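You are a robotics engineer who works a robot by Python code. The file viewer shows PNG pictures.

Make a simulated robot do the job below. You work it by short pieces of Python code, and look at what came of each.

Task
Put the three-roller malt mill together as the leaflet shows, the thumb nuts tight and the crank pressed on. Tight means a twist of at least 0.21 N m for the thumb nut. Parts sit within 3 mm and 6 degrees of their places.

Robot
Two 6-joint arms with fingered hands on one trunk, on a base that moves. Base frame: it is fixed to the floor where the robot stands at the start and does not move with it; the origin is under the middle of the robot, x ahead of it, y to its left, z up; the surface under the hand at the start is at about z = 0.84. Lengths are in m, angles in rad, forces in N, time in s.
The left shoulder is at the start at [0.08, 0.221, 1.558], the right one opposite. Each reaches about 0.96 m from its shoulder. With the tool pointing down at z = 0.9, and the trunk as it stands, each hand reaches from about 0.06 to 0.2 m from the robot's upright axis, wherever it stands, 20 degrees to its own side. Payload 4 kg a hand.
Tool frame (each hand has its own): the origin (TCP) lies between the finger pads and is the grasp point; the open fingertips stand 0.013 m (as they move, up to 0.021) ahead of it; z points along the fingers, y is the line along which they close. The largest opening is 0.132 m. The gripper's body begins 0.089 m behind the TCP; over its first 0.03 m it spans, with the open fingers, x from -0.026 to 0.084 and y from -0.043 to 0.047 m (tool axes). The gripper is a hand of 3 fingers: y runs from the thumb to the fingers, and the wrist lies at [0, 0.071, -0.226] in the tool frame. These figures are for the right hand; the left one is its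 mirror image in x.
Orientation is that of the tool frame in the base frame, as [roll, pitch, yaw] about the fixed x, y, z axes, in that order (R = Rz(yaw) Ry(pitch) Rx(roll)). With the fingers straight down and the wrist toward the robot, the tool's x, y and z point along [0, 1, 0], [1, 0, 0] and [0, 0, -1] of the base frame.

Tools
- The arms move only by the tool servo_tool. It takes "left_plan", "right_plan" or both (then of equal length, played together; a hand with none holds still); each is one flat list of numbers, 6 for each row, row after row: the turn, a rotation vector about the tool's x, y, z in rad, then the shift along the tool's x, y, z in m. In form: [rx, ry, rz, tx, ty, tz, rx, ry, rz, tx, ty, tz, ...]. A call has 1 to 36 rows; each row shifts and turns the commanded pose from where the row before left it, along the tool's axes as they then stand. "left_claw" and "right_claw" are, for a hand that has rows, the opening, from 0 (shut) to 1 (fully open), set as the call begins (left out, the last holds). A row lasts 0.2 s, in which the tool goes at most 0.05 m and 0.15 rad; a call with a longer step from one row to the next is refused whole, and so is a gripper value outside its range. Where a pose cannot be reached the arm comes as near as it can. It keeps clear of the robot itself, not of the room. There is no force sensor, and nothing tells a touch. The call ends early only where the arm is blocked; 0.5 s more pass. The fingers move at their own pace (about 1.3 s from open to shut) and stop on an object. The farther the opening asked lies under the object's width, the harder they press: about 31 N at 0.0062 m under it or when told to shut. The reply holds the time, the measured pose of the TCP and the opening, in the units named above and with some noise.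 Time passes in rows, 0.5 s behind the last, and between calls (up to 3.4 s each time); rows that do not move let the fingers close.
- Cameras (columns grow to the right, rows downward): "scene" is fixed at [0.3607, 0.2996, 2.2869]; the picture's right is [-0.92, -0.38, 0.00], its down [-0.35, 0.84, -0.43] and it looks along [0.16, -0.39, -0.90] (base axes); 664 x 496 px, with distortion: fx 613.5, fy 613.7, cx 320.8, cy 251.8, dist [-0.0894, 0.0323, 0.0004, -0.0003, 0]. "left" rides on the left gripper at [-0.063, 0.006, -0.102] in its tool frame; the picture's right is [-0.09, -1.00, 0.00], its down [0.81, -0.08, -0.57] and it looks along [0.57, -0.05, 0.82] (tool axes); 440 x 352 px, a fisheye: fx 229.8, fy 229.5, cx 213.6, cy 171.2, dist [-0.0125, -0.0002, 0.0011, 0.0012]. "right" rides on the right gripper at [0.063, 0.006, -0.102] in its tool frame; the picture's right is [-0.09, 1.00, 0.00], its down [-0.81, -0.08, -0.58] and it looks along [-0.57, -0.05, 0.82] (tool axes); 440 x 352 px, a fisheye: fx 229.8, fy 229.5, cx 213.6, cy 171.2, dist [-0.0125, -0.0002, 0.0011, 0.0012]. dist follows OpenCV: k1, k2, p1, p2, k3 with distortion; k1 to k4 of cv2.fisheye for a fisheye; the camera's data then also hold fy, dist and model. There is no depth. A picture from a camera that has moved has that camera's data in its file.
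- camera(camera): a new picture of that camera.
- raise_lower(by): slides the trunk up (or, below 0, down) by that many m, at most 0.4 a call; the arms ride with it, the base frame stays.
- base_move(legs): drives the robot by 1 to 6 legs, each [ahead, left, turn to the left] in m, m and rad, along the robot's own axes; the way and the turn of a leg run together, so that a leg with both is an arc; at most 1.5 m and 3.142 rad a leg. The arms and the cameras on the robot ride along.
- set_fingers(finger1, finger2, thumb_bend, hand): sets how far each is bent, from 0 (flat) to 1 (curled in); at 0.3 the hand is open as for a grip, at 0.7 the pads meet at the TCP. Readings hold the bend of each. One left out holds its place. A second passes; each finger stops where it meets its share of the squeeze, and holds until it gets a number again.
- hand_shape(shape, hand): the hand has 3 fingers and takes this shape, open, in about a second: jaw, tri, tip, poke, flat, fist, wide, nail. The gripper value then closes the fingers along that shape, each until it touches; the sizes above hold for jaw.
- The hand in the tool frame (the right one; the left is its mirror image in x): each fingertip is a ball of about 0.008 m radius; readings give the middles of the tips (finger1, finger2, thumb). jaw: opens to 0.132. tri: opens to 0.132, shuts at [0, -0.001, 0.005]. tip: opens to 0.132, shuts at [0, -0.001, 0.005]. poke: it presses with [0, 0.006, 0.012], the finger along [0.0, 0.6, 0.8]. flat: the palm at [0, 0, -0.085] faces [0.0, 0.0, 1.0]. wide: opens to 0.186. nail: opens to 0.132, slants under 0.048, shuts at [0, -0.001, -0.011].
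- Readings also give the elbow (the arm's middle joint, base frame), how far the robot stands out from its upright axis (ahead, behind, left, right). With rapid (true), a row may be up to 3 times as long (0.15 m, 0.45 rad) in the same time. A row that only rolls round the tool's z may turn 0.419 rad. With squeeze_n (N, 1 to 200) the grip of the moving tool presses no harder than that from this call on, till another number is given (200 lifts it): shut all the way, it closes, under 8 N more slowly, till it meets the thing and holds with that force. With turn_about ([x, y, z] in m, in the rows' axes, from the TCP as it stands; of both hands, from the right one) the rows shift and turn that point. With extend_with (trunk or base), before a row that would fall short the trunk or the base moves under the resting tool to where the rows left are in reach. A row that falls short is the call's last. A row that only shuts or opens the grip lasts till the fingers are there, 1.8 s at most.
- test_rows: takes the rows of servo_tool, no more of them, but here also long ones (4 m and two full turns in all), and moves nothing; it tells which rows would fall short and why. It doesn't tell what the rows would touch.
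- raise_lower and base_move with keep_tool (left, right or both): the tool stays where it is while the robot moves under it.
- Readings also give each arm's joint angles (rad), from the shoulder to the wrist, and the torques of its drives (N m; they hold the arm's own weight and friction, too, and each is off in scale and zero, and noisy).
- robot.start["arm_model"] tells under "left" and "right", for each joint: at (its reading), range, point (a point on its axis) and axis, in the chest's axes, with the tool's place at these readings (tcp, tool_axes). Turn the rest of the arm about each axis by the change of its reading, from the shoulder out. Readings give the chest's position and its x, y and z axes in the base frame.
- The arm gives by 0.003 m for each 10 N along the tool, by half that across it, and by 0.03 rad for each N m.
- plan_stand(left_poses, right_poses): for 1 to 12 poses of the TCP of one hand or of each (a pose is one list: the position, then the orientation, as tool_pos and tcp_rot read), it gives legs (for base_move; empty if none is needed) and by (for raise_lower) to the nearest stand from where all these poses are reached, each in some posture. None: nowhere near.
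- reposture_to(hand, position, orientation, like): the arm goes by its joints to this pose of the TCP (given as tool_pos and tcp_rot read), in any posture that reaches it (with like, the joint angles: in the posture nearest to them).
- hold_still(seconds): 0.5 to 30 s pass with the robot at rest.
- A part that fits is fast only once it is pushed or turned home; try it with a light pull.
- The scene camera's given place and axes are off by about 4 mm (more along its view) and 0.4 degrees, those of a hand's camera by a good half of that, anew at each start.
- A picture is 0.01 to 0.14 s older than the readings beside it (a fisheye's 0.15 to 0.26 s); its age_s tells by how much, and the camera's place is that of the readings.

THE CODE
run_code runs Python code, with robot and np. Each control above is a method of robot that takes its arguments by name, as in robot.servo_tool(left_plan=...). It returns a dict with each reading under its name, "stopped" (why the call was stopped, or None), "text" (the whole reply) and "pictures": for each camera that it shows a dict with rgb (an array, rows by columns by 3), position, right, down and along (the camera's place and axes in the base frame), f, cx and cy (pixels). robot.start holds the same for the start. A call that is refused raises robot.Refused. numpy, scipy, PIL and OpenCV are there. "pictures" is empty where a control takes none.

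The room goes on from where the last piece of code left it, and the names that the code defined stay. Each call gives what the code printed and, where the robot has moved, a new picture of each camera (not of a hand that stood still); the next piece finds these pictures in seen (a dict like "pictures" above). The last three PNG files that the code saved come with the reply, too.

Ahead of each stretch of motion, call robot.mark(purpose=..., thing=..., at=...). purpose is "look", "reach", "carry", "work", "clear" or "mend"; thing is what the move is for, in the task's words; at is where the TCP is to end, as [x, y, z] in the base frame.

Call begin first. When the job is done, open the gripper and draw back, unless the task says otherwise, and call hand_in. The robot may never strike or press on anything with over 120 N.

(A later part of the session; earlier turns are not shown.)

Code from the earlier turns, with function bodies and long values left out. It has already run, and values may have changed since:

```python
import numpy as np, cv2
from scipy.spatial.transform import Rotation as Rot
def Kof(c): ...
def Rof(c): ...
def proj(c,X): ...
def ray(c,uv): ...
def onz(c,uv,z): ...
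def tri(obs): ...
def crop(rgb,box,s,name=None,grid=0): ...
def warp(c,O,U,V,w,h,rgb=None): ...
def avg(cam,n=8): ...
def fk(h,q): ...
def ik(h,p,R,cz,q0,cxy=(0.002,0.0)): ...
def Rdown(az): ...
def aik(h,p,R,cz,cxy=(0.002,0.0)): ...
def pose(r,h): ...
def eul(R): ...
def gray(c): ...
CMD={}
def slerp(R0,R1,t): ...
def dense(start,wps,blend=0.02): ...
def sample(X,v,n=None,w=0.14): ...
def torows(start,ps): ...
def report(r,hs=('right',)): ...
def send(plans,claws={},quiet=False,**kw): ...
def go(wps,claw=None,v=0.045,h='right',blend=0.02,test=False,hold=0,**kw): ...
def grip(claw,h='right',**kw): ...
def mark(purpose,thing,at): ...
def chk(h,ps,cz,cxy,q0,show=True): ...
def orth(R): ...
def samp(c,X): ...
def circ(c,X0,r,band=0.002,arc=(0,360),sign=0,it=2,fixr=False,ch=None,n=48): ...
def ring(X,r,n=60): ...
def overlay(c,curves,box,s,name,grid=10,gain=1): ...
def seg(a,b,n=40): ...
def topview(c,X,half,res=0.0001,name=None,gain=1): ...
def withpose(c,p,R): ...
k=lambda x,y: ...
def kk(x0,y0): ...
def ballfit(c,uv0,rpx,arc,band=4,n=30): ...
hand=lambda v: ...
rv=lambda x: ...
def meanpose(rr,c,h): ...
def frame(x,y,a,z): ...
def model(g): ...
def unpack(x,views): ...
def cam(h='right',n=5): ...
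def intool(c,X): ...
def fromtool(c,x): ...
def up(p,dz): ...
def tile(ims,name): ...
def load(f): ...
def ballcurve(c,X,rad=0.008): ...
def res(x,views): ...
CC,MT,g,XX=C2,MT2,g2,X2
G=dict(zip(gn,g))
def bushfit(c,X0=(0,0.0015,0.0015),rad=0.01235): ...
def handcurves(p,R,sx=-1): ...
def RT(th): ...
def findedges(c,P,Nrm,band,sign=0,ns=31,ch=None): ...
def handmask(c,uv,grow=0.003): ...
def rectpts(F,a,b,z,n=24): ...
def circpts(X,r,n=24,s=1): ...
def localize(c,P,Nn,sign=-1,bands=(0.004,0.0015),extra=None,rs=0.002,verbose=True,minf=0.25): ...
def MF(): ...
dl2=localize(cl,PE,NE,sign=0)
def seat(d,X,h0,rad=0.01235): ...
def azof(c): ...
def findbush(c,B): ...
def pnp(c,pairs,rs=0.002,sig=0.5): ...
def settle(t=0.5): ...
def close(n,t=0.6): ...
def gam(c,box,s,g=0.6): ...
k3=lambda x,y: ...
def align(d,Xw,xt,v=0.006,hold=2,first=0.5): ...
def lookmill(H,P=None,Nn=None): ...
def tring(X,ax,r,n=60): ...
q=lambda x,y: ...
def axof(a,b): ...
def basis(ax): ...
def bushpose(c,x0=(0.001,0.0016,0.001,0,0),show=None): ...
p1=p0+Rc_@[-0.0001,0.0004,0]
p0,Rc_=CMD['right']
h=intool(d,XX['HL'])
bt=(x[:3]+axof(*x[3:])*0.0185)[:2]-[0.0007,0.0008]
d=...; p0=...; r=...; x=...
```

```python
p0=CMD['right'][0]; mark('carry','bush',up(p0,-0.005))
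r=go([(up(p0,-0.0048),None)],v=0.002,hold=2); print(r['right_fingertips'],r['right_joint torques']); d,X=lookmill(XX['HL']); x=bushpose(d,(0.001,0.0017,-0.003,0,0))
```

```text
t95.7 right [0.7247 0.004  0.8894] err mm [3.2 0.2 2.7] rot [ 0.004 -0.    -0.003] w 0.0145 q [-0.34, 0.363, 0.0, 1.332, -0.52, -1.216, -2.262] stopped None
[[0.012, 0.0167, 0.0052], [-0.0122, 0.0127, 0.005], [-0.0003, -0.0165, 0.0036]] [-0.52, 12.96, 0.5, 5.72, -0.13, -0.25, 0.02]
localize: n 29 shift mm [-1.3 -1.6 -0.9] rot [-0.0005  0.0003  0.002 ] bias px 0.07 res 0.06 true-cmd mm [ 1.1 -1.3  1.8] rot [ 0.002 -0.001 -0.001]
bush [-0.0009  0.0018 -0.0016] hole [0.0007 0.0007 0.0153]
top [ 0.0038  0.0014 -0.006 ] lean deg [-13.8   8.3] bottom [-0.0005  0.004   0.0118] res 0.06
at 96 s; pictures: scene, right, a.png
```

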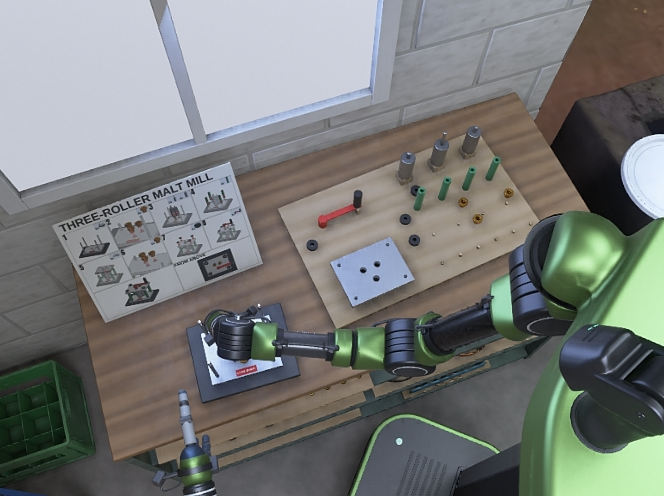

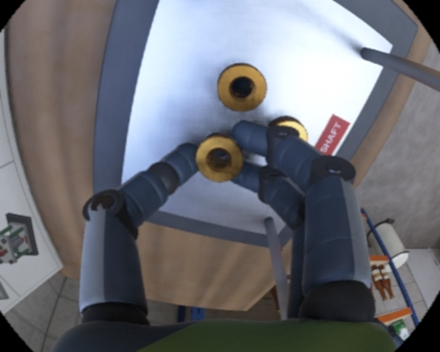

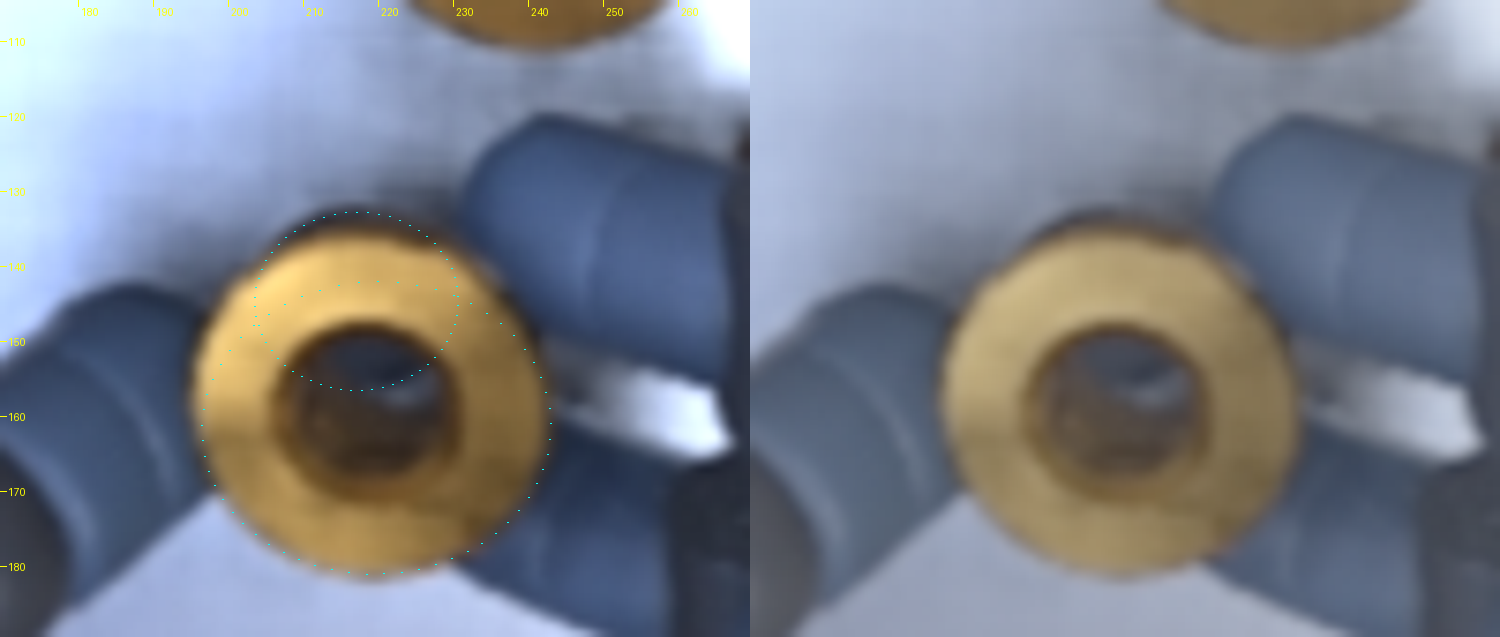

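```python
p0,Rc_=CMD['right']
mark('mend','bush',up(p0,0.004))
r=go([(up(p0,0.0042),None)],v=0.003,hold=2); print(r['right_fingertips'],r['right_joint torques']); d,X=lookmill(XX['HL']); x=bushpose(d,(0.002,0.0015,-0.004,-0.15,0.08))
```

```text
t97.0 right [0.7232 0.005  0.8912] err mm [1.7 1.2 0.3] rot [ 0.003  0.002 -0.003] w 0.014 q [-0.342, 0.363, 0.0, 1.337, -0.518, -1.223, -2.264] stopped None
[[0.0126, 0.0176, 0.006], [-0.0116, 0.0139, 0.0046], [-0.0002, -0.0151, 0.0031]] [0.53, 16.35, 0.42, 7.46, -0.37, 0.14, 0.12]
localize: n 29 shift mm [-1.2 -1.5 -0. ] rot [-0.0003  0.0001  0.0007] bias px 0.03 res 0.07 true-cmd mm [ 0.8 -0.5 -0.4] rot [ 0.002  0.002 -0.002]
bush [ 0.0003  0.0024 -0.0026] hole [ 0.0012 -0.0001  0.0173]
top [ 0.004   0.0021 -0.0056] lean deg [-15.2   6.5] bottom [-0.0008  0.0041  0.0122] res 0.07
at 97 s; pictures: scene, a.png
```

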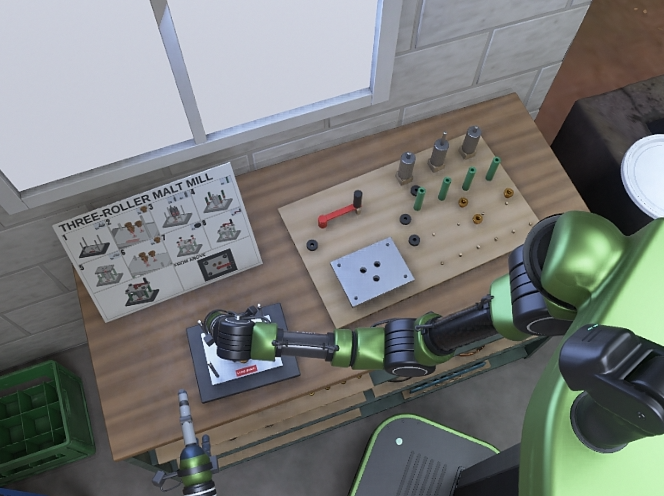

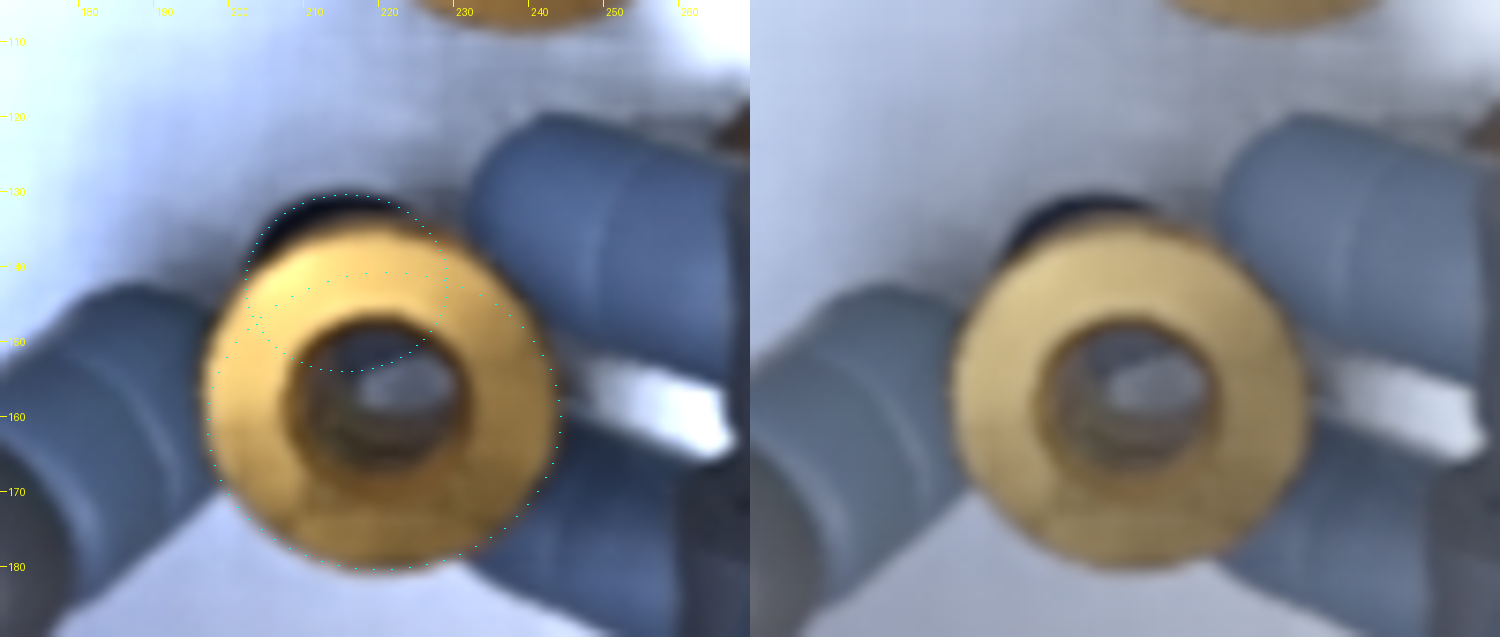

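```python
cT=withpose(d,*MT['right']); Bc=onz(cT,(222.3,151.2),0.0142); print('bottom by bore',Bc)
ax=axof(*np.radians([-14,4.5])); top=Bc-ax*0.0185
overlay(cT,[tring(top,ax,0.0122),tring(top,ax,0.0065),tring(Bc,ax,0.0053),tring(Bc,ax,0.0076)],(185,120,255,190),10,'b.png',gain=1.8)
print(top)
```

```text
bottom by bore [-0.0032  0.0035  0.0142]
[ 0.0012  0.0021 -0.0037]
at 97 s; pictures: b.png
```

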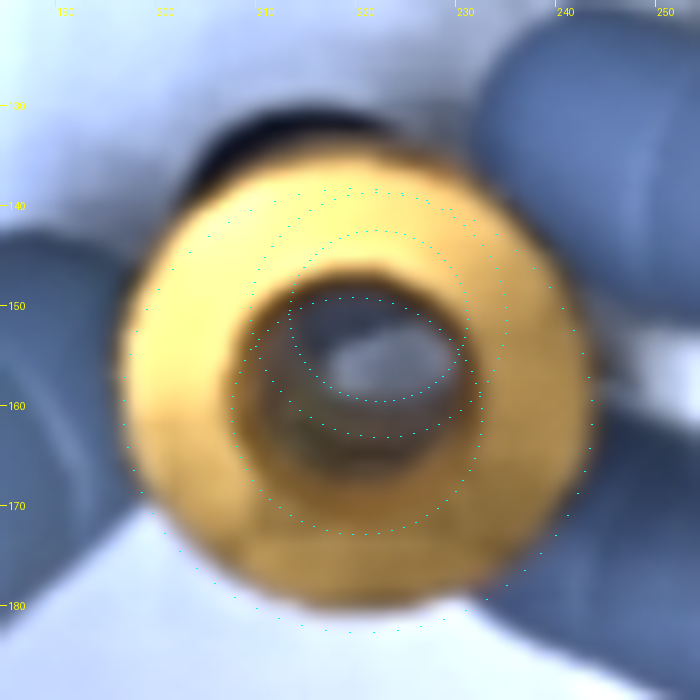

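```python
p0,Rc_=CMD['right']; dp=XX['HL']-fromtool(d,[-0.0028,0.0034,0.0173]); dp[2]=0; dp+=[0,-0.0005,0]; print(dp)
r=go([(up(p0+dp,0.001),None),(up(p0+dp,-0.0034),None)],v=0.002,blend=0.001,hold=2); print(r['right_fingertips'],r['right_joint torques']); d,X=lookmill(XX['HL']); x=bushpose(d,(0.004,0.002,-0.005,-0.27,0.1))
```

```text
[ 0.0012 -0.0057  0.    ]
t99.6 right [ 0.7247 -0.0017  0.8882] err mm [2.  0.2 0.7] rot [ 0.005  0.001 -0.003] w 0.0145 q [-0.328, 0.358, 0.0, 1.339, -0.513, -1.213, -2.274] stopped None
[[0.0118, 0.0172, 0.0048], [-0.0116, 0.0139, 0.0046], [-0.0002, -0.0151, 0.0031]] [1.38, 14.57, 0.34, 7.66, -0.43, -0.05, -0.04]
localize: n 30 shift mm [-1.1 -1.5 -0.2] rot [-0.0006  0.0003  0.0018] bias px 0.09 res 0.06 true-cmd mm [ 0.8 -1.1  1.1] rot [ 0.004  0.    -0.001]
bush [ 0.0004  0.0023 -0.0031] hole [-0.0037  0.004   0.0155]
top [ 0.0037  0.002  -0.0055] lean deg [-14.6   6.7] bottom [-0.001   0.0041  0.0122] res 0.08
at 100 s; pictures: scene, right, a.png
```

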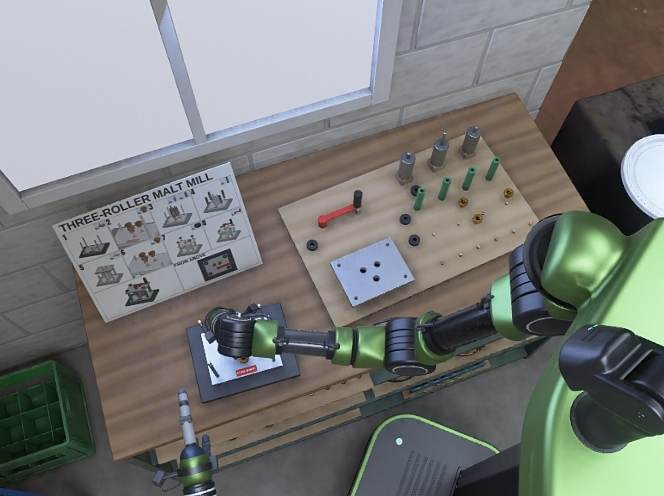

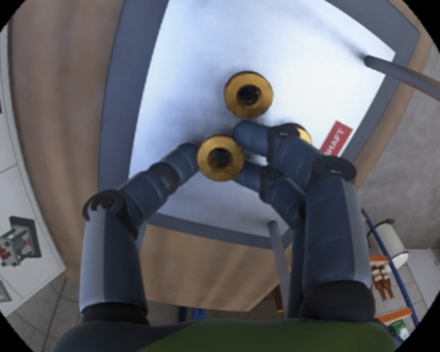

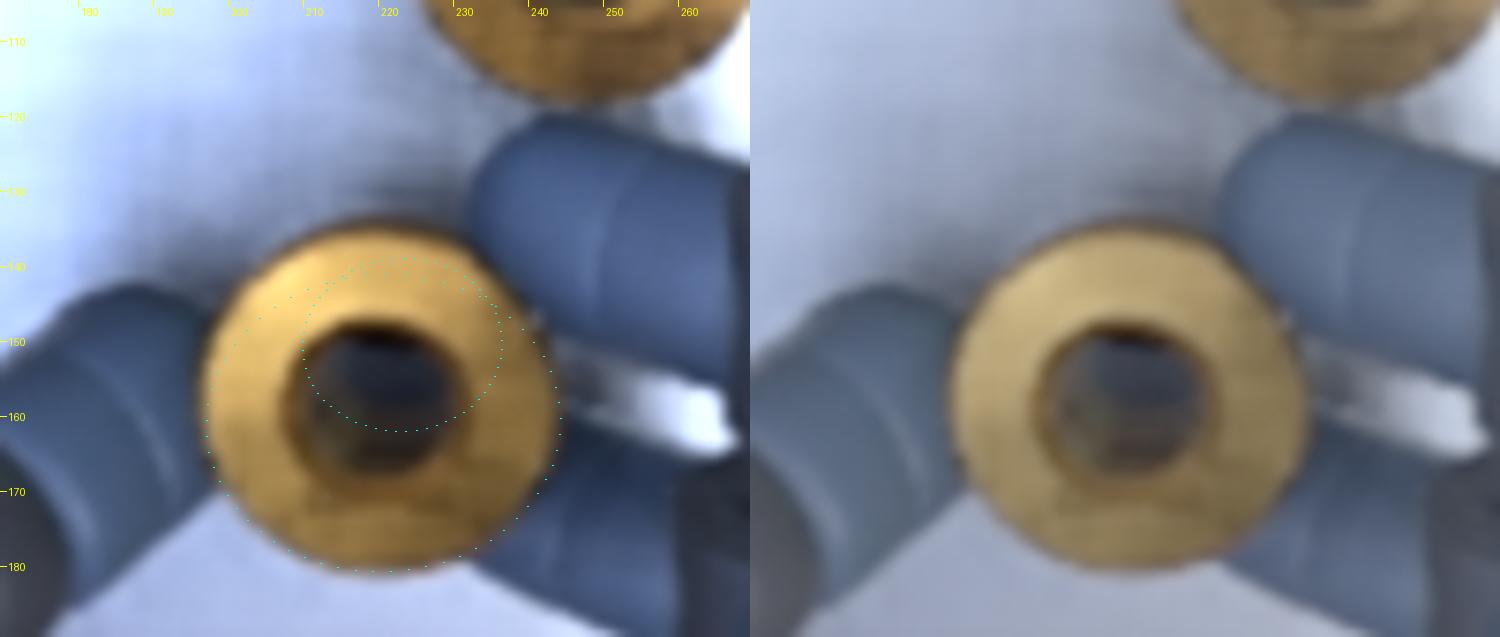

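```python
p0,Rc_=CMD['right']
r=go([(up(p0,-0.0034)+Rc_@[-0.001,0.0007,0],None)],v=0.002,hold=2); print(r['right_fingertips'],r['right_joint torques']); d,X=lookmill(XX['HL']); x=bushpose(d,(0.004,0.002,-0.005,-0.27,0.1))
```

```text
t100.9 right [ 0.7251 -0.0018  0.8887] err mm [ 2.6 -1.2  4.6] rot [ 0.002  0.003 -0.003] w 0.0149 q [-0.33, 0.367, 0.0, 1.323, -0.517, -1.211, -2.271] stopped None
[[0.0118, 0.0172, 0.0048], [-0.0116, 0.0139, 0.0046], [-0.0002, -0.0151, 0.0031]] [-0.45, 12.08, 0.67, 4.85, 0.3, 0.2, 0.42]
localize: n 31 shift mm [-0.5 -0.8 -0.4] rot [-0.0003  0.      0.0024] bias px 0.08 res 0.08 true-cmd mm [ 1.  -2.6  4. ] rot [-0.     0.002 -0.002]
bush [-0.0002  0.0022 -0.0026] hole [-0.004   0.0041  0.0149]
top [ 0.0038  0.002  -0.0057] lean deg [-15.7   6.7] bottom [-0.0012  0.004   0.012 ] res 0.06
at 101 s; pictures: scene, a.png
```

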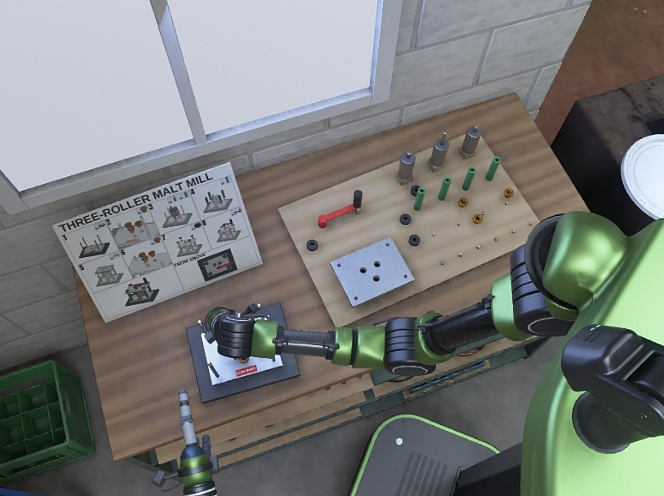

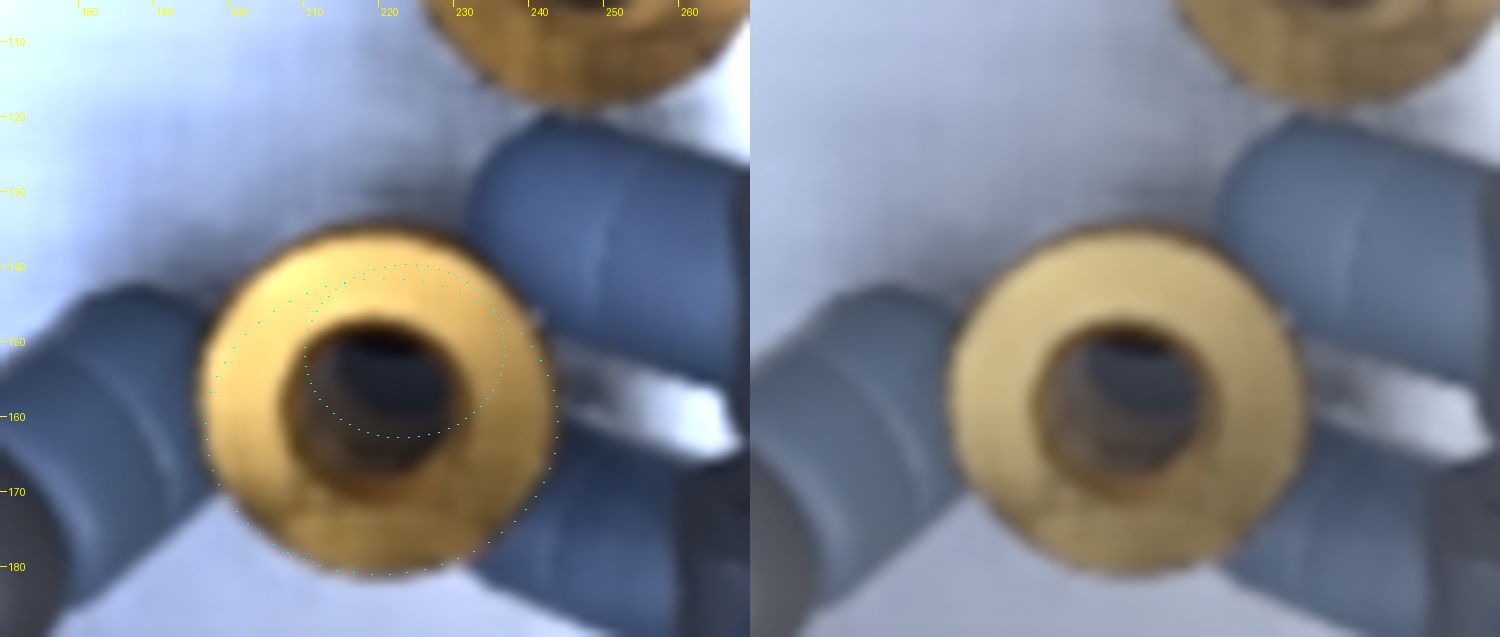

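```python
p0,Rc_=CMD['right']; piv=np.array([-0.0035,0.0036,0.0145]); P=p0+Rc_@piv
R1_=Rc_@Rot.from_rotvec(np.radians([2,6,0])).as_matrix()
ps=[]
for t in (0.2,0.45,0.7,0.9,1,1,1):
    R=slerp(Rc_,R1_,t); ps.append((P+[0,0,0.0006*t]-R@piv,R))
mark('mend','bush',ps[-1][0])
r=send({'right':ps}); print(r['right_fingertips'],r['right_joint torques']); d,X=lookmill(XX['HL']); x=bushpose(d,(0.004,0.002,-0.005,-0.27,0.1))
```

```text
t102.5 right [0.7253 0.0005 0.8883] err mm [ 2.5 -0.5  3.2] rot [ 0.006 -0.005 -0.002] w 0.0155 q [-0.374, 0.398, 0.0, 1.265, -0.621, -1.246, -2.251] stopped None
[[0.0118, 0.0172, 0.0048], [-0.0119, 0.0125, 0.0036], [-0.0004, -0.0158, 0.0048]] [0.59, 12.3, 0.52, 4.7, -0.22, 0.35, 0.29]
localize: n 33 shift mm [-1.7 -1.5  0.4] rot [-0.0002  0.0002  0.0003] bias px 0.02 res 0.04 true-cmd mm [ 0.6 -1.7  3.5] rot [ 0.005 -0.005 -0.002]
bush [-0.0009  0.0015 -0.002 ] hole [-0.0034  0.0034  0.0151]
top [ 0.0041  0.0011 -0.0064] lean deg [-15.9   9.9] bottom [-0.0009  0.0042  0.0111] res 0.06
at 103 s; pictures: scene, right, a.png
```

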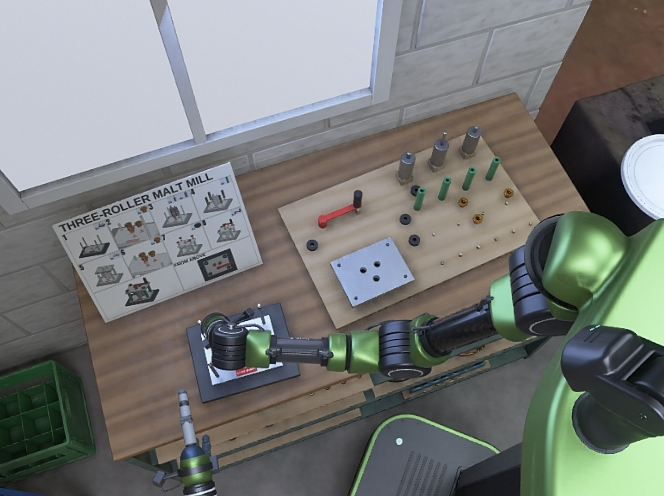

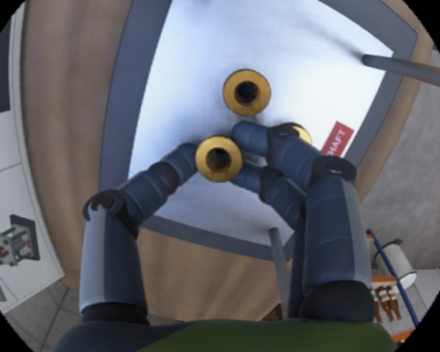

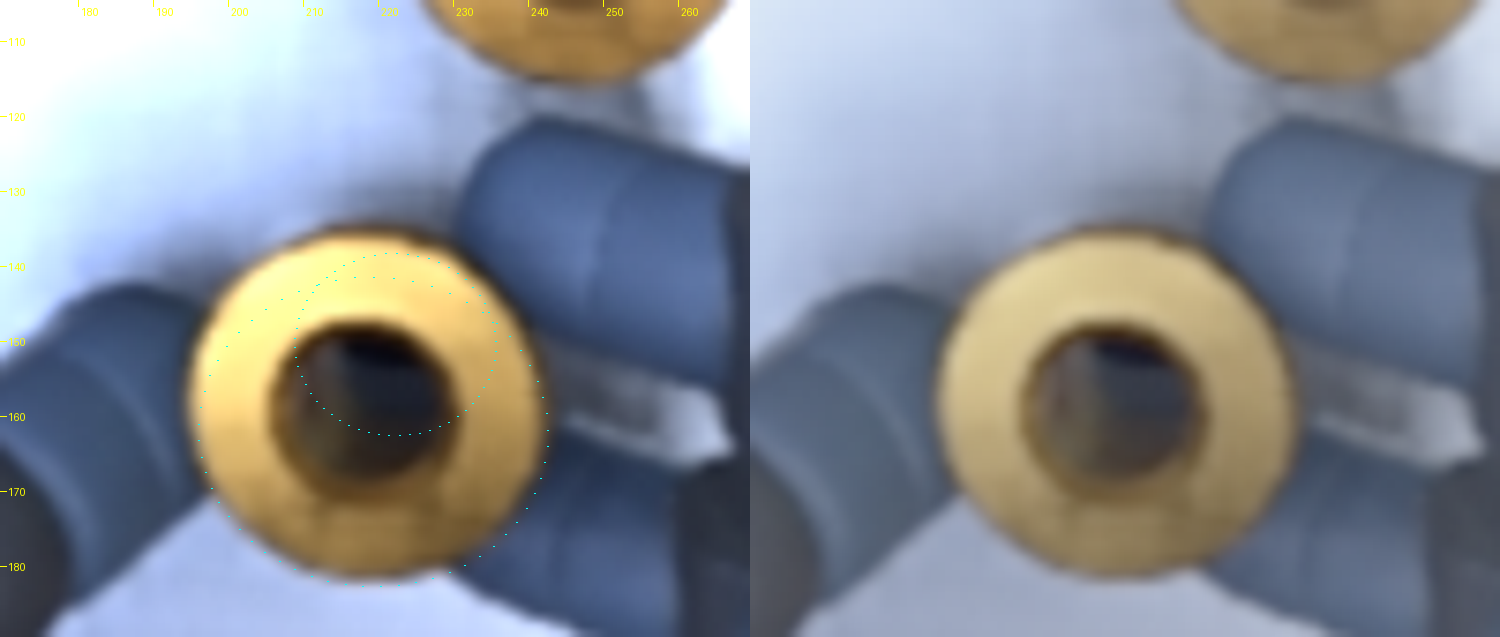

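```python
p0,R_now=CMD['right']
r=go([(p0+Rc_@[-0.0026,0.0013,0],None)],v=0.0015,hold=2); print(r['right_fingertips'],r['right_joint torques']); d,X=lookmill(XX['HL']); x=bushpose(d,(0.004,0.002,-0.005,-0.2,0.1))
cl=cam('left',8); gam(cl,(150,105,215,170),10).rotate(90).save('b.png')
```

```text
t103.8 right [0.7244 0.0021 0.8886] err mm [ 1.6 -1.8  3.5] rot [-0.    -0.008 -0.003] w 0.0161 q [-0.38, 0.401, 0.0, 1.26, -0.628, -1.248, -2.244] stopped None
[[0.0118, 0.0172, 0.0048], [-0.0123, 0.0119, 0.0039], [-0.0004, -0.0158, 0.0048]] [-1.02, 13.47, 0.4, 4.99, 0.19, 0.09, 0.29]
localize: n 38 shift mm [-0.7 -1.7 -0.1] rot [ 0.0018 -0.0001  0.0009] bias px 0.06 res 0.09 true-cmd mm [ 1.4 -2.6  3.6] rot [ 0.002 -0.008 -0.002]
bush [ 0.0001  0.0014 -0.0032] hole [-0.0013  0.0034  0.0153]
top [ 0.0042  0.0011 -0.0065] lean deg [-15.9   7.9] bottom [-0.0009  0.0036  0.0111] res 0.06
at 104 s; pictures: scene, a.png, b.png
```

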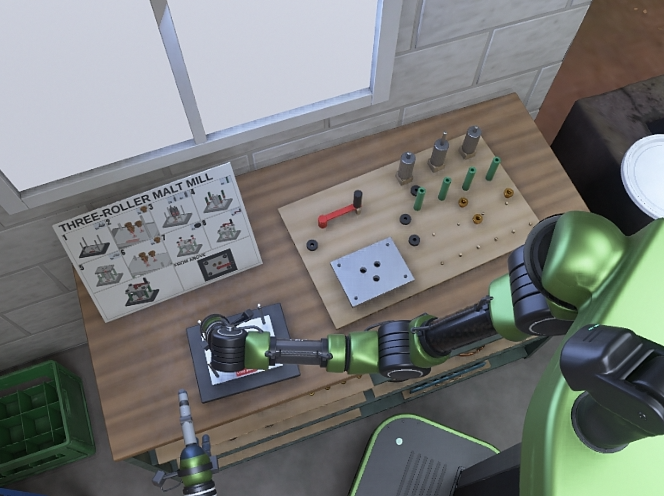

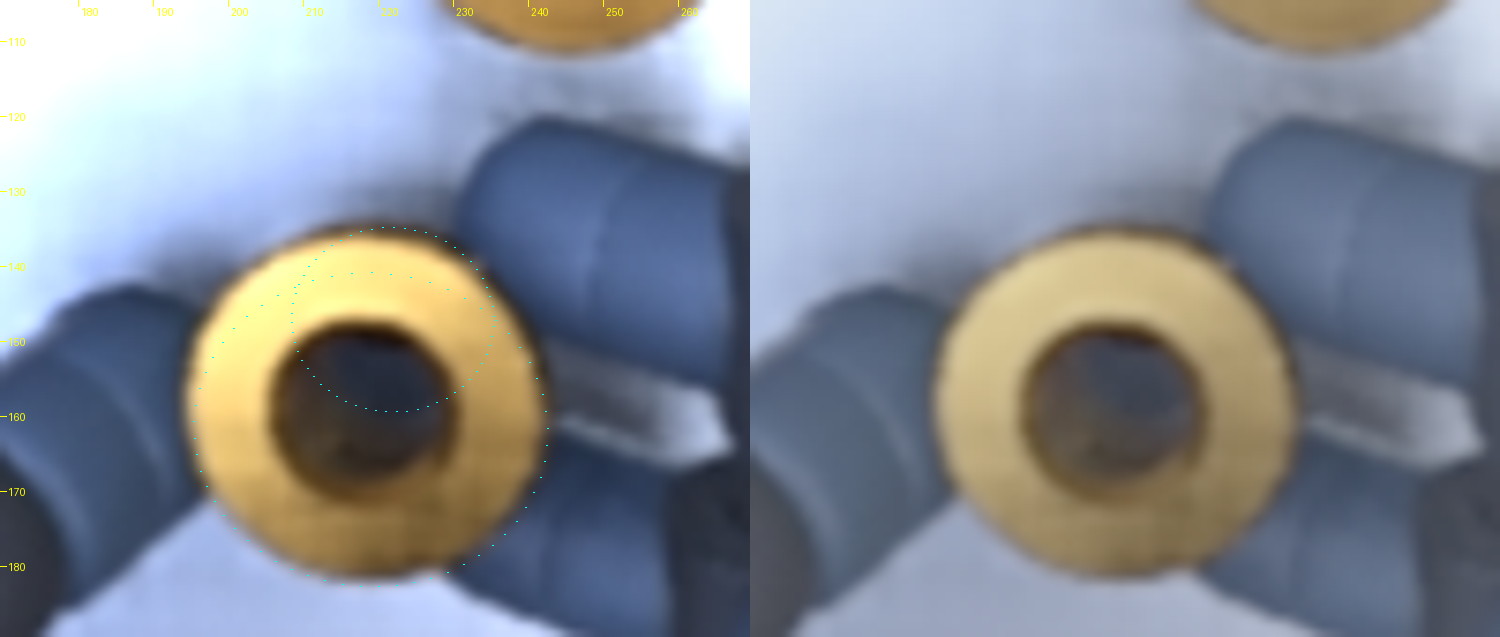

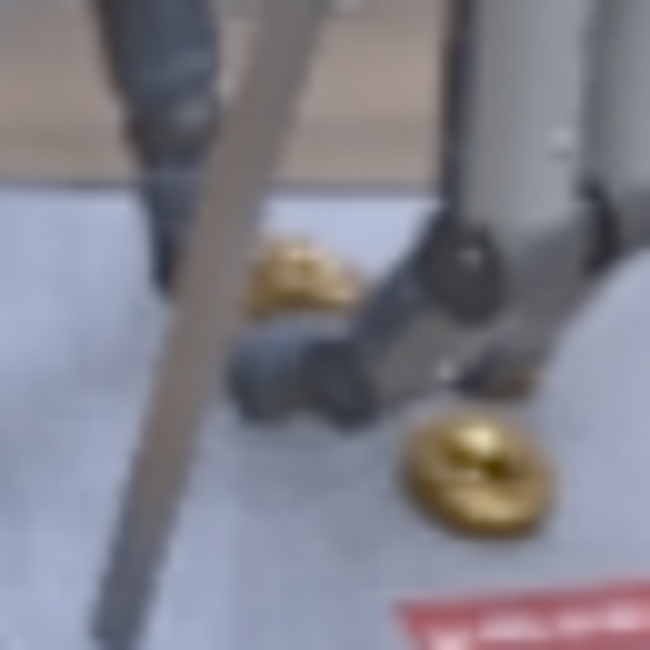

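```python
dl=withpose(cl,dl2['position'],Rof(dl2))
for n in ('TBR','TBL','TFL','TFR','HF','HR'): print(n,intool(d,XX[n]))
a=overlay(dl,[fromtool(d,v) for v in ((0.063,0.006,-0.102),(0.084,0.006,-0.105))]+[XX[n] for n in ('TBR','TBL','TFL','TFR')],(140,70,300,230),6.5,None,0,gain=1.5).rotate(90); a.save('a.png')
gam(d,(130,90,440,330),4.5).save('b.png')
```

```text
TBR [ 0.1055  0.     -0.0987]
TBL [-0.0185 -0.0553 -0.1088]
TFL [-0.057   0.0326 -0.1163]
TFR [ 0.067   0.0879 -0.1061]
HF [0.003  0.0422 0.0142]
HR [0.0343 0.0193 0.0182]
at 104 s; pictures: a.png, b.png
```

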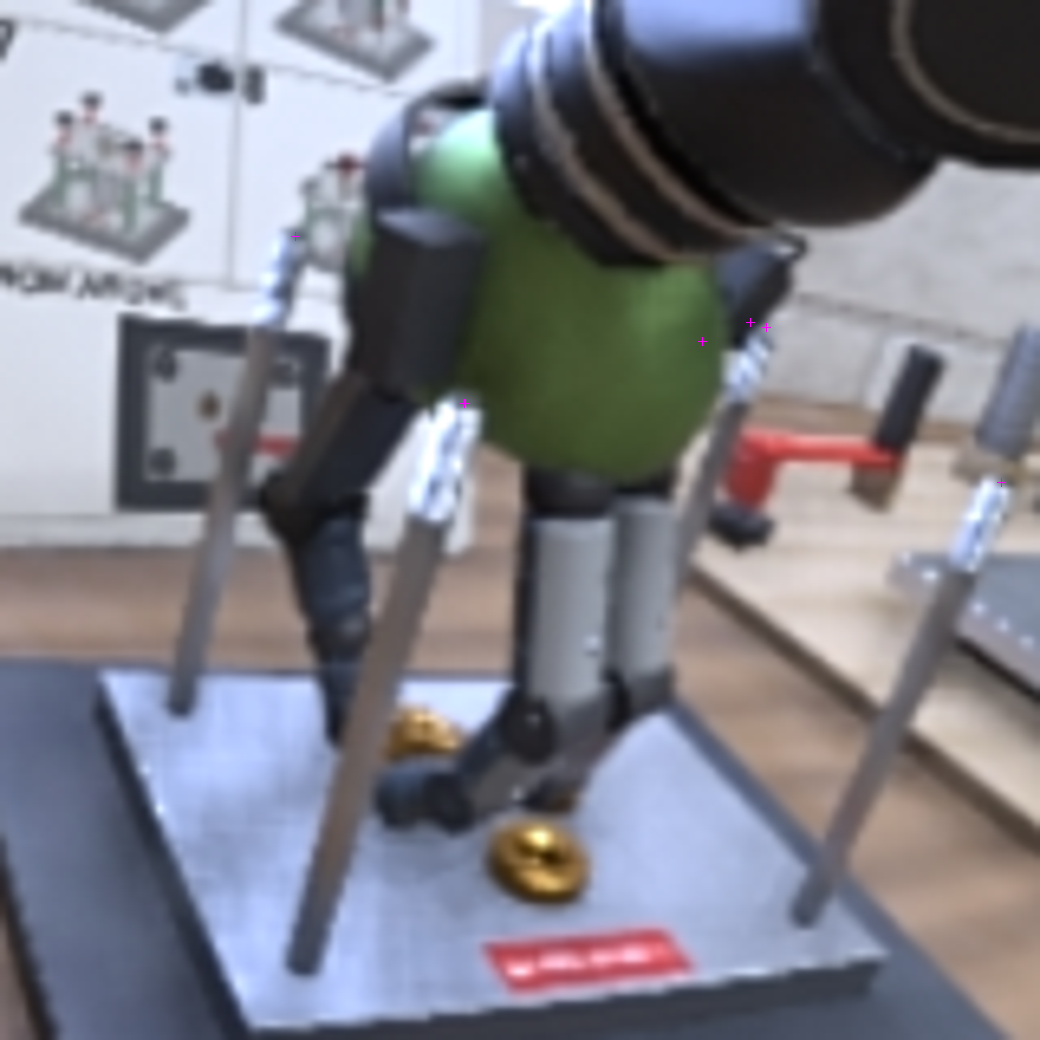

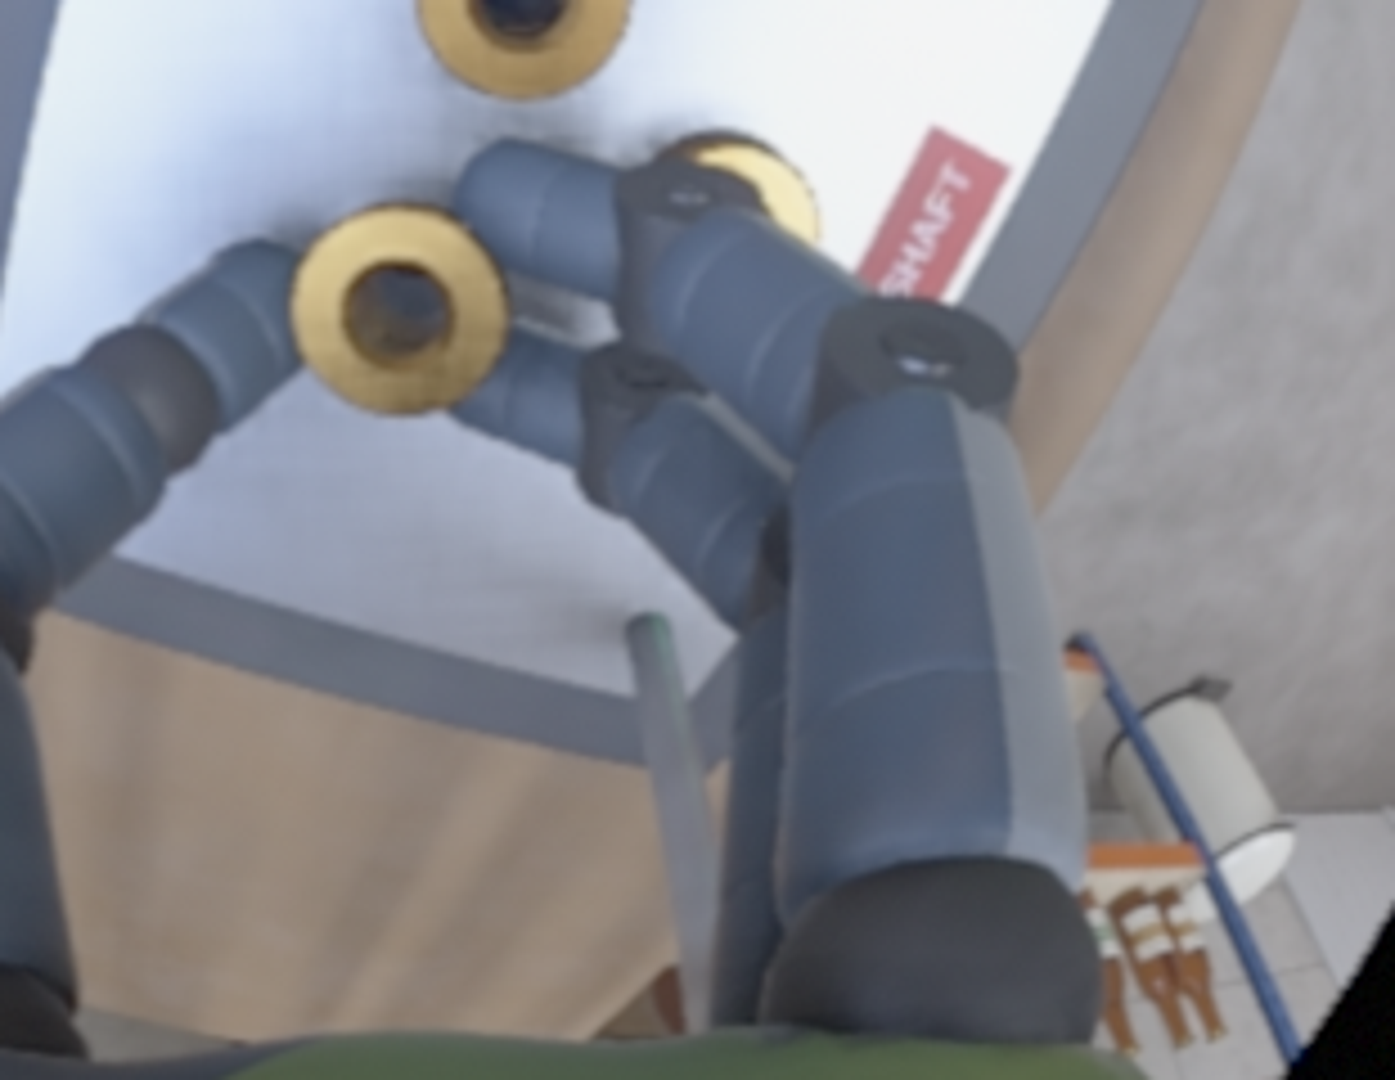

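```python
p0,R_now=CMD['right']; F=MF(); spot=F(-0.036,-0.002,0); Rs=RT(-82)
ps_=up(spot,0.0155)-Rs@[-0.002,0.003,0]-[0.0007,-0.001,0]
mark('mend','bush',ps_)
r=go([(up(p0,0.010),Rc_),(up(ps_,0.010),Rs),(ps_,Rs),(ps_+Rs@[-0.003,0.001,0],Rs)],v=0.005,blend=0.002,hold=2); print(r['right_fingertips'],r['right_joint torques']); d,X=lookmill(spot); x=bushpose(d,(0.004,0.001,-0.005,-0.2,0.1))
```

```text
t106.3 right [0.7309 0.0238 0.8888] err mm [3.  0.5 0.1] rot [-0. -0. -0.] w 0.0155 q [-0.394, 0.452, 0.0, 1.197, -0.644, -1.363, -1.95] stopped None
[[0.0116, 0.0154, 0.0047], [-0.0118, 0.0145, 0.0044], [0.0, -0.0148, 0.0037]] [0.53, 17.29, 0.51, 7.42, -0.46, -0.07, 0.11]
localize: n 30 shift mm [-1.6 -1.9  0.5] rot [-0.0003  0.0004  0.0003] bias px -0.00 res 0.05 true-cmd mm [ 0.8 -1.2  1. ] rot [-0.003  0.    -0.001]
bush [-0.0003  0.0018 -0.0037] hole [0.0009 0.0022 0.0165]
top [ 0.0028  0.0015 -0.0062] lean deg [-11.9   8. ] bottom [-0.001   0.004   0.0118] res 0.06
at 106 s; pictures: scene, right, a.png
```

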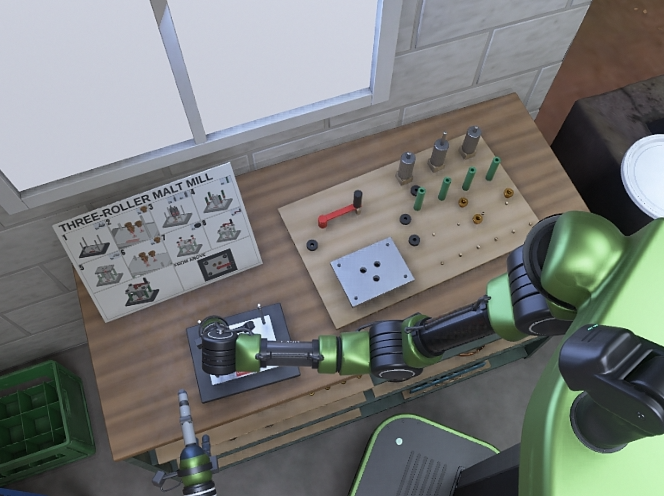

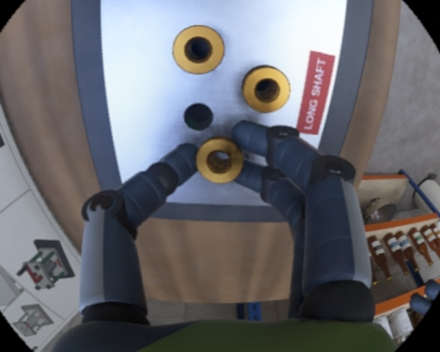

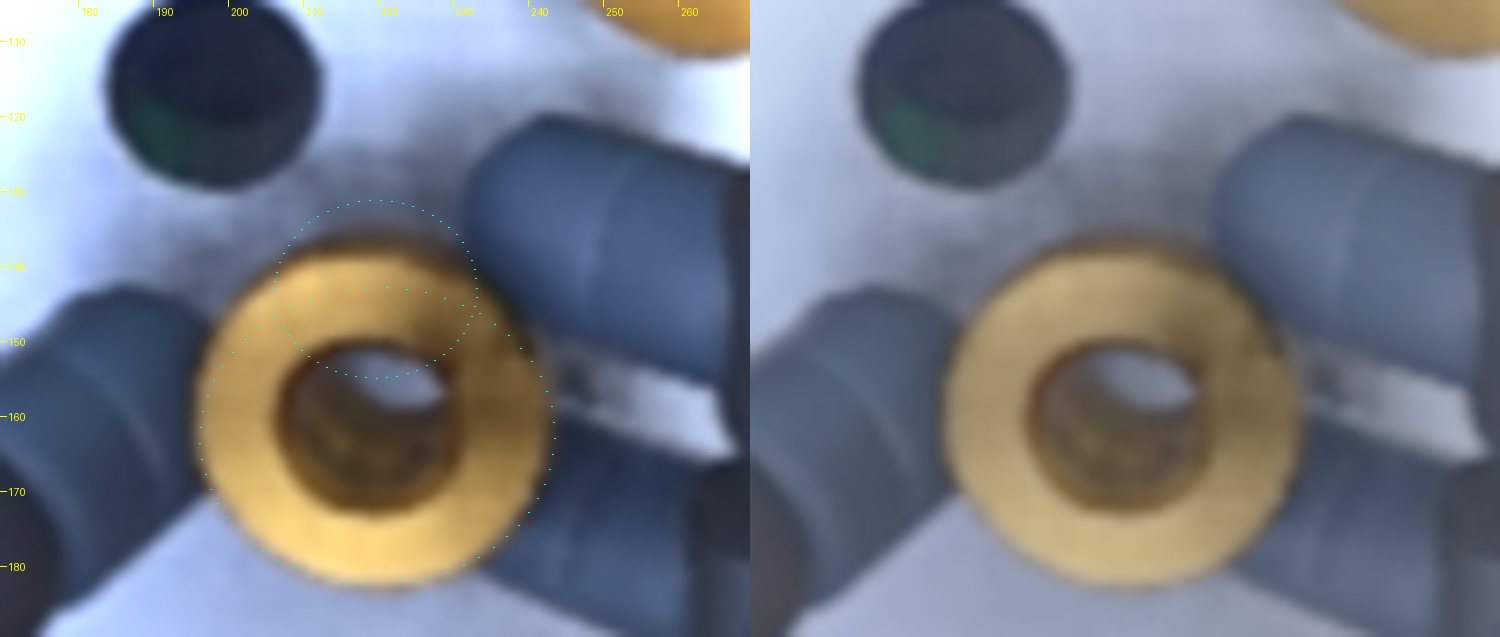

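```python
p0,Rc_=CMD['right']
r=grip(0.22); r=go([(up(p0,0.0048)+Rc_@[-0.002,0.002,0],None)],v=0.005,hold=2)
d,X=lookmill(XX['HL']); Xw,ro,e=findbush(d,np.r_[fromtool(d,[0,0.002,0])[:2],G['mz']+0.0185]); print('by height',intool(d,Xw),ro,e); x=bushpose(d,(*intool(d,Xw),0,0))
Xh,rh,e=circ(d,XX['HL'],0.008,sign=1,band=0.0015); print(((Xh-XX['HL'])*1000).round(2),rh,e)
```

```text
t107.5 right [0.7309 0.0238 0.8892] err mm [3.  0.5 0.5] rot [-0. -0. -0.] w 0.0285 q [-0.394, 0.452, 0.0, 1.197, -0.644, -1.363, -1.95] stopped None
t108.6 right [0.7293 0.0265 0.8945] err mm [1.5 0.4 1. ] rot [-0.002 -0.002 -0.   ] w 0.0286 q [-0.4, 0.452, 0.0, 1.21, -0.644, -1.375, -1.953] stopped None
localize: n 35 shift mm [-1.1 -1.8 -0.9] rot [-0.0005  0.0002  0.0001] bias px 0.02 res 0.05 true-cmd mm [ 0.6 -1.3 -0.3] rot [-0.003 -0.002 -0.   ]
bush [0.0003 0.0049 0.0002] hole [ 0.021  -0.0105  0.0201]
by height [-0.0005  0.005   0.0015] 0.01253274705765146 0.08024208508215466
top [ 0.0005  0.0046 -0.0007] lean deg [-0.4  4.7] bottom [0.0004 0.0061 0.0177] res 0.11
[0.08 0.1  0.  ] 0.008251216573283881 0.0544428285641881
at 109 s; pictures: scene, right, a.png
```

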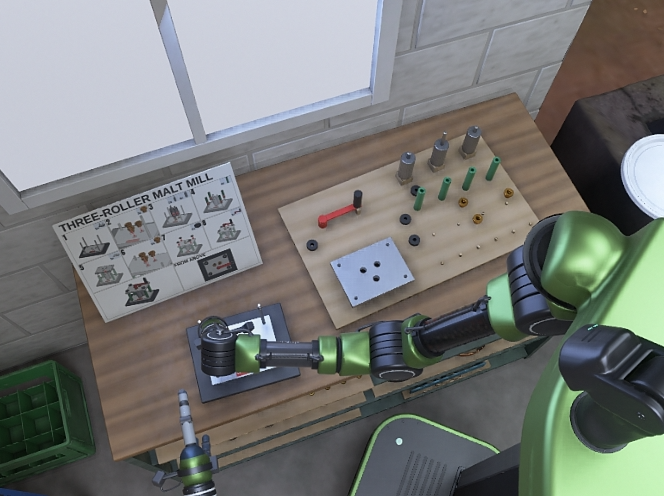

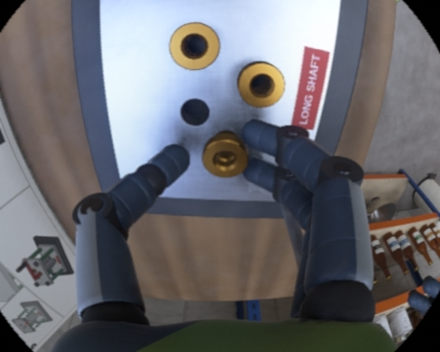

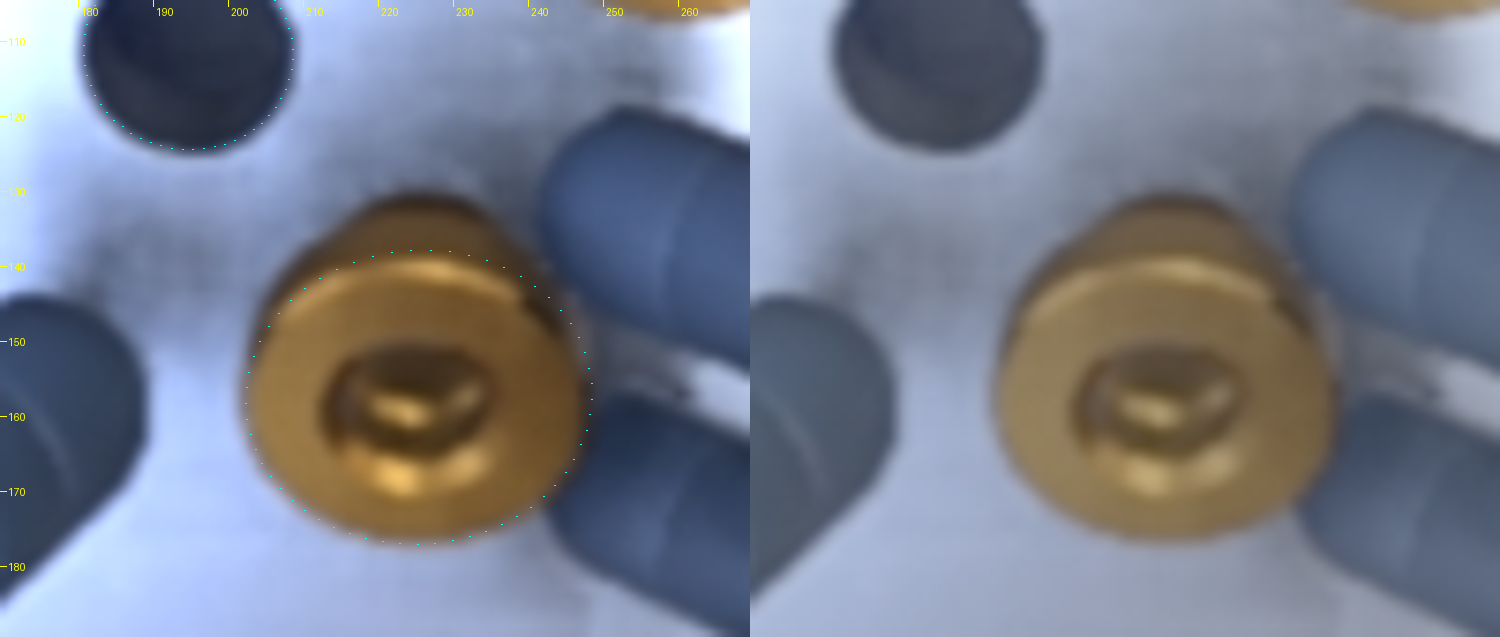

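```python
XX['HL']=(XX['HL']+Xh)/2
align(d,Xw,[0.0001,0.0018,0.0022],hold=0)
close(7); d,X=lookmill(XX['HL']); x=bushpose(d); Xw,ro,e=findbush(d,np.r_[fromtool(d,[0,0.002,0])[:2],G['mz']+0.0185]); print('by height',intool(d,Xw),ro,e)
p0,Rc_=CMD['right']; Rh=RT(-68); OFF=np.array([0.0008,-0.0010,0.0012])
ph=up(XX['HL'],0.0235)-Rh@[X[0],X[1],0]-OFF
mark('carry','bush',ph)
r=go([(up(p0,0.008),None),(up(ph,0.008),Rh),(ph,Rh)],v=0.006,blend=0.002,hold=2); d,X=lookmill(XX['HL']); x=bushpose(d)
```

```text
move mm [-1.9  2.6  0.7]
t109.4 right [0.7267 0.0284 0.8955] err mm [ 0.8 -0.3  1.3] rot [-0.002 -0.002 -0.   ] w 0.0286 q [-0.405, 0.45, 0.0, 1.215, -0.646, -1.382, -1.951] stopped None
w 0.0173 [[0.0122, 0.0163, 0.0052], [-0.0118, 0.0146, 0.0044], [0.0002, -0.0176, 0.0041]]
localize: n 34 shift mm [-0.3 -0.5 -0.3] rot [0.0002 0.0001 0.0002] bias px 0.00 res 0.06 true-cmd mm [ 0.8 -1.   0.7] rot [-0.002 -0.002 -0.001]
bush [-0.0004  0.0008  0.0039] hole [ 0.0219 -0.0137  0.0218]
top [0.0015 0.0009 0.0012] lean deg [-2.2 -0. ] bottom [0.0008 0.0009 0.0197] res 0.08
by height [0.0001 0.0008 0.0033] 0.012317925811477646 0.06812526100301093
t113.5 right [0.7232 0.0027 0.8951] err mm [ 1.7  0.1 -0.4] rot [-0.    -0.003 -0.003] w 0.0166 q [-0.344, 0.367, 0.0, 1.346, -0.539, -1.253, -2.236] stopped None
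localize: n 32 shift mm [-0.9 -1.3 -0.1] rot [-0.0004 -0.0004  0.002 ] bias px 0.09 res 0.07 true-cmd mm [ 0.6 -1.7  0.5] rot [-0.002 -0.004 -0.002]
bush [-0.0006  0.001   0.0044] hole [-0.001   0.001   0.0228]
top [0.0018 0.0009 0.0008] lean deg [-1.1  1.6] bottom [0.0014 0.0014 0.0193] res 0.09
at 114 s; pictures: scene, right, a.png
```

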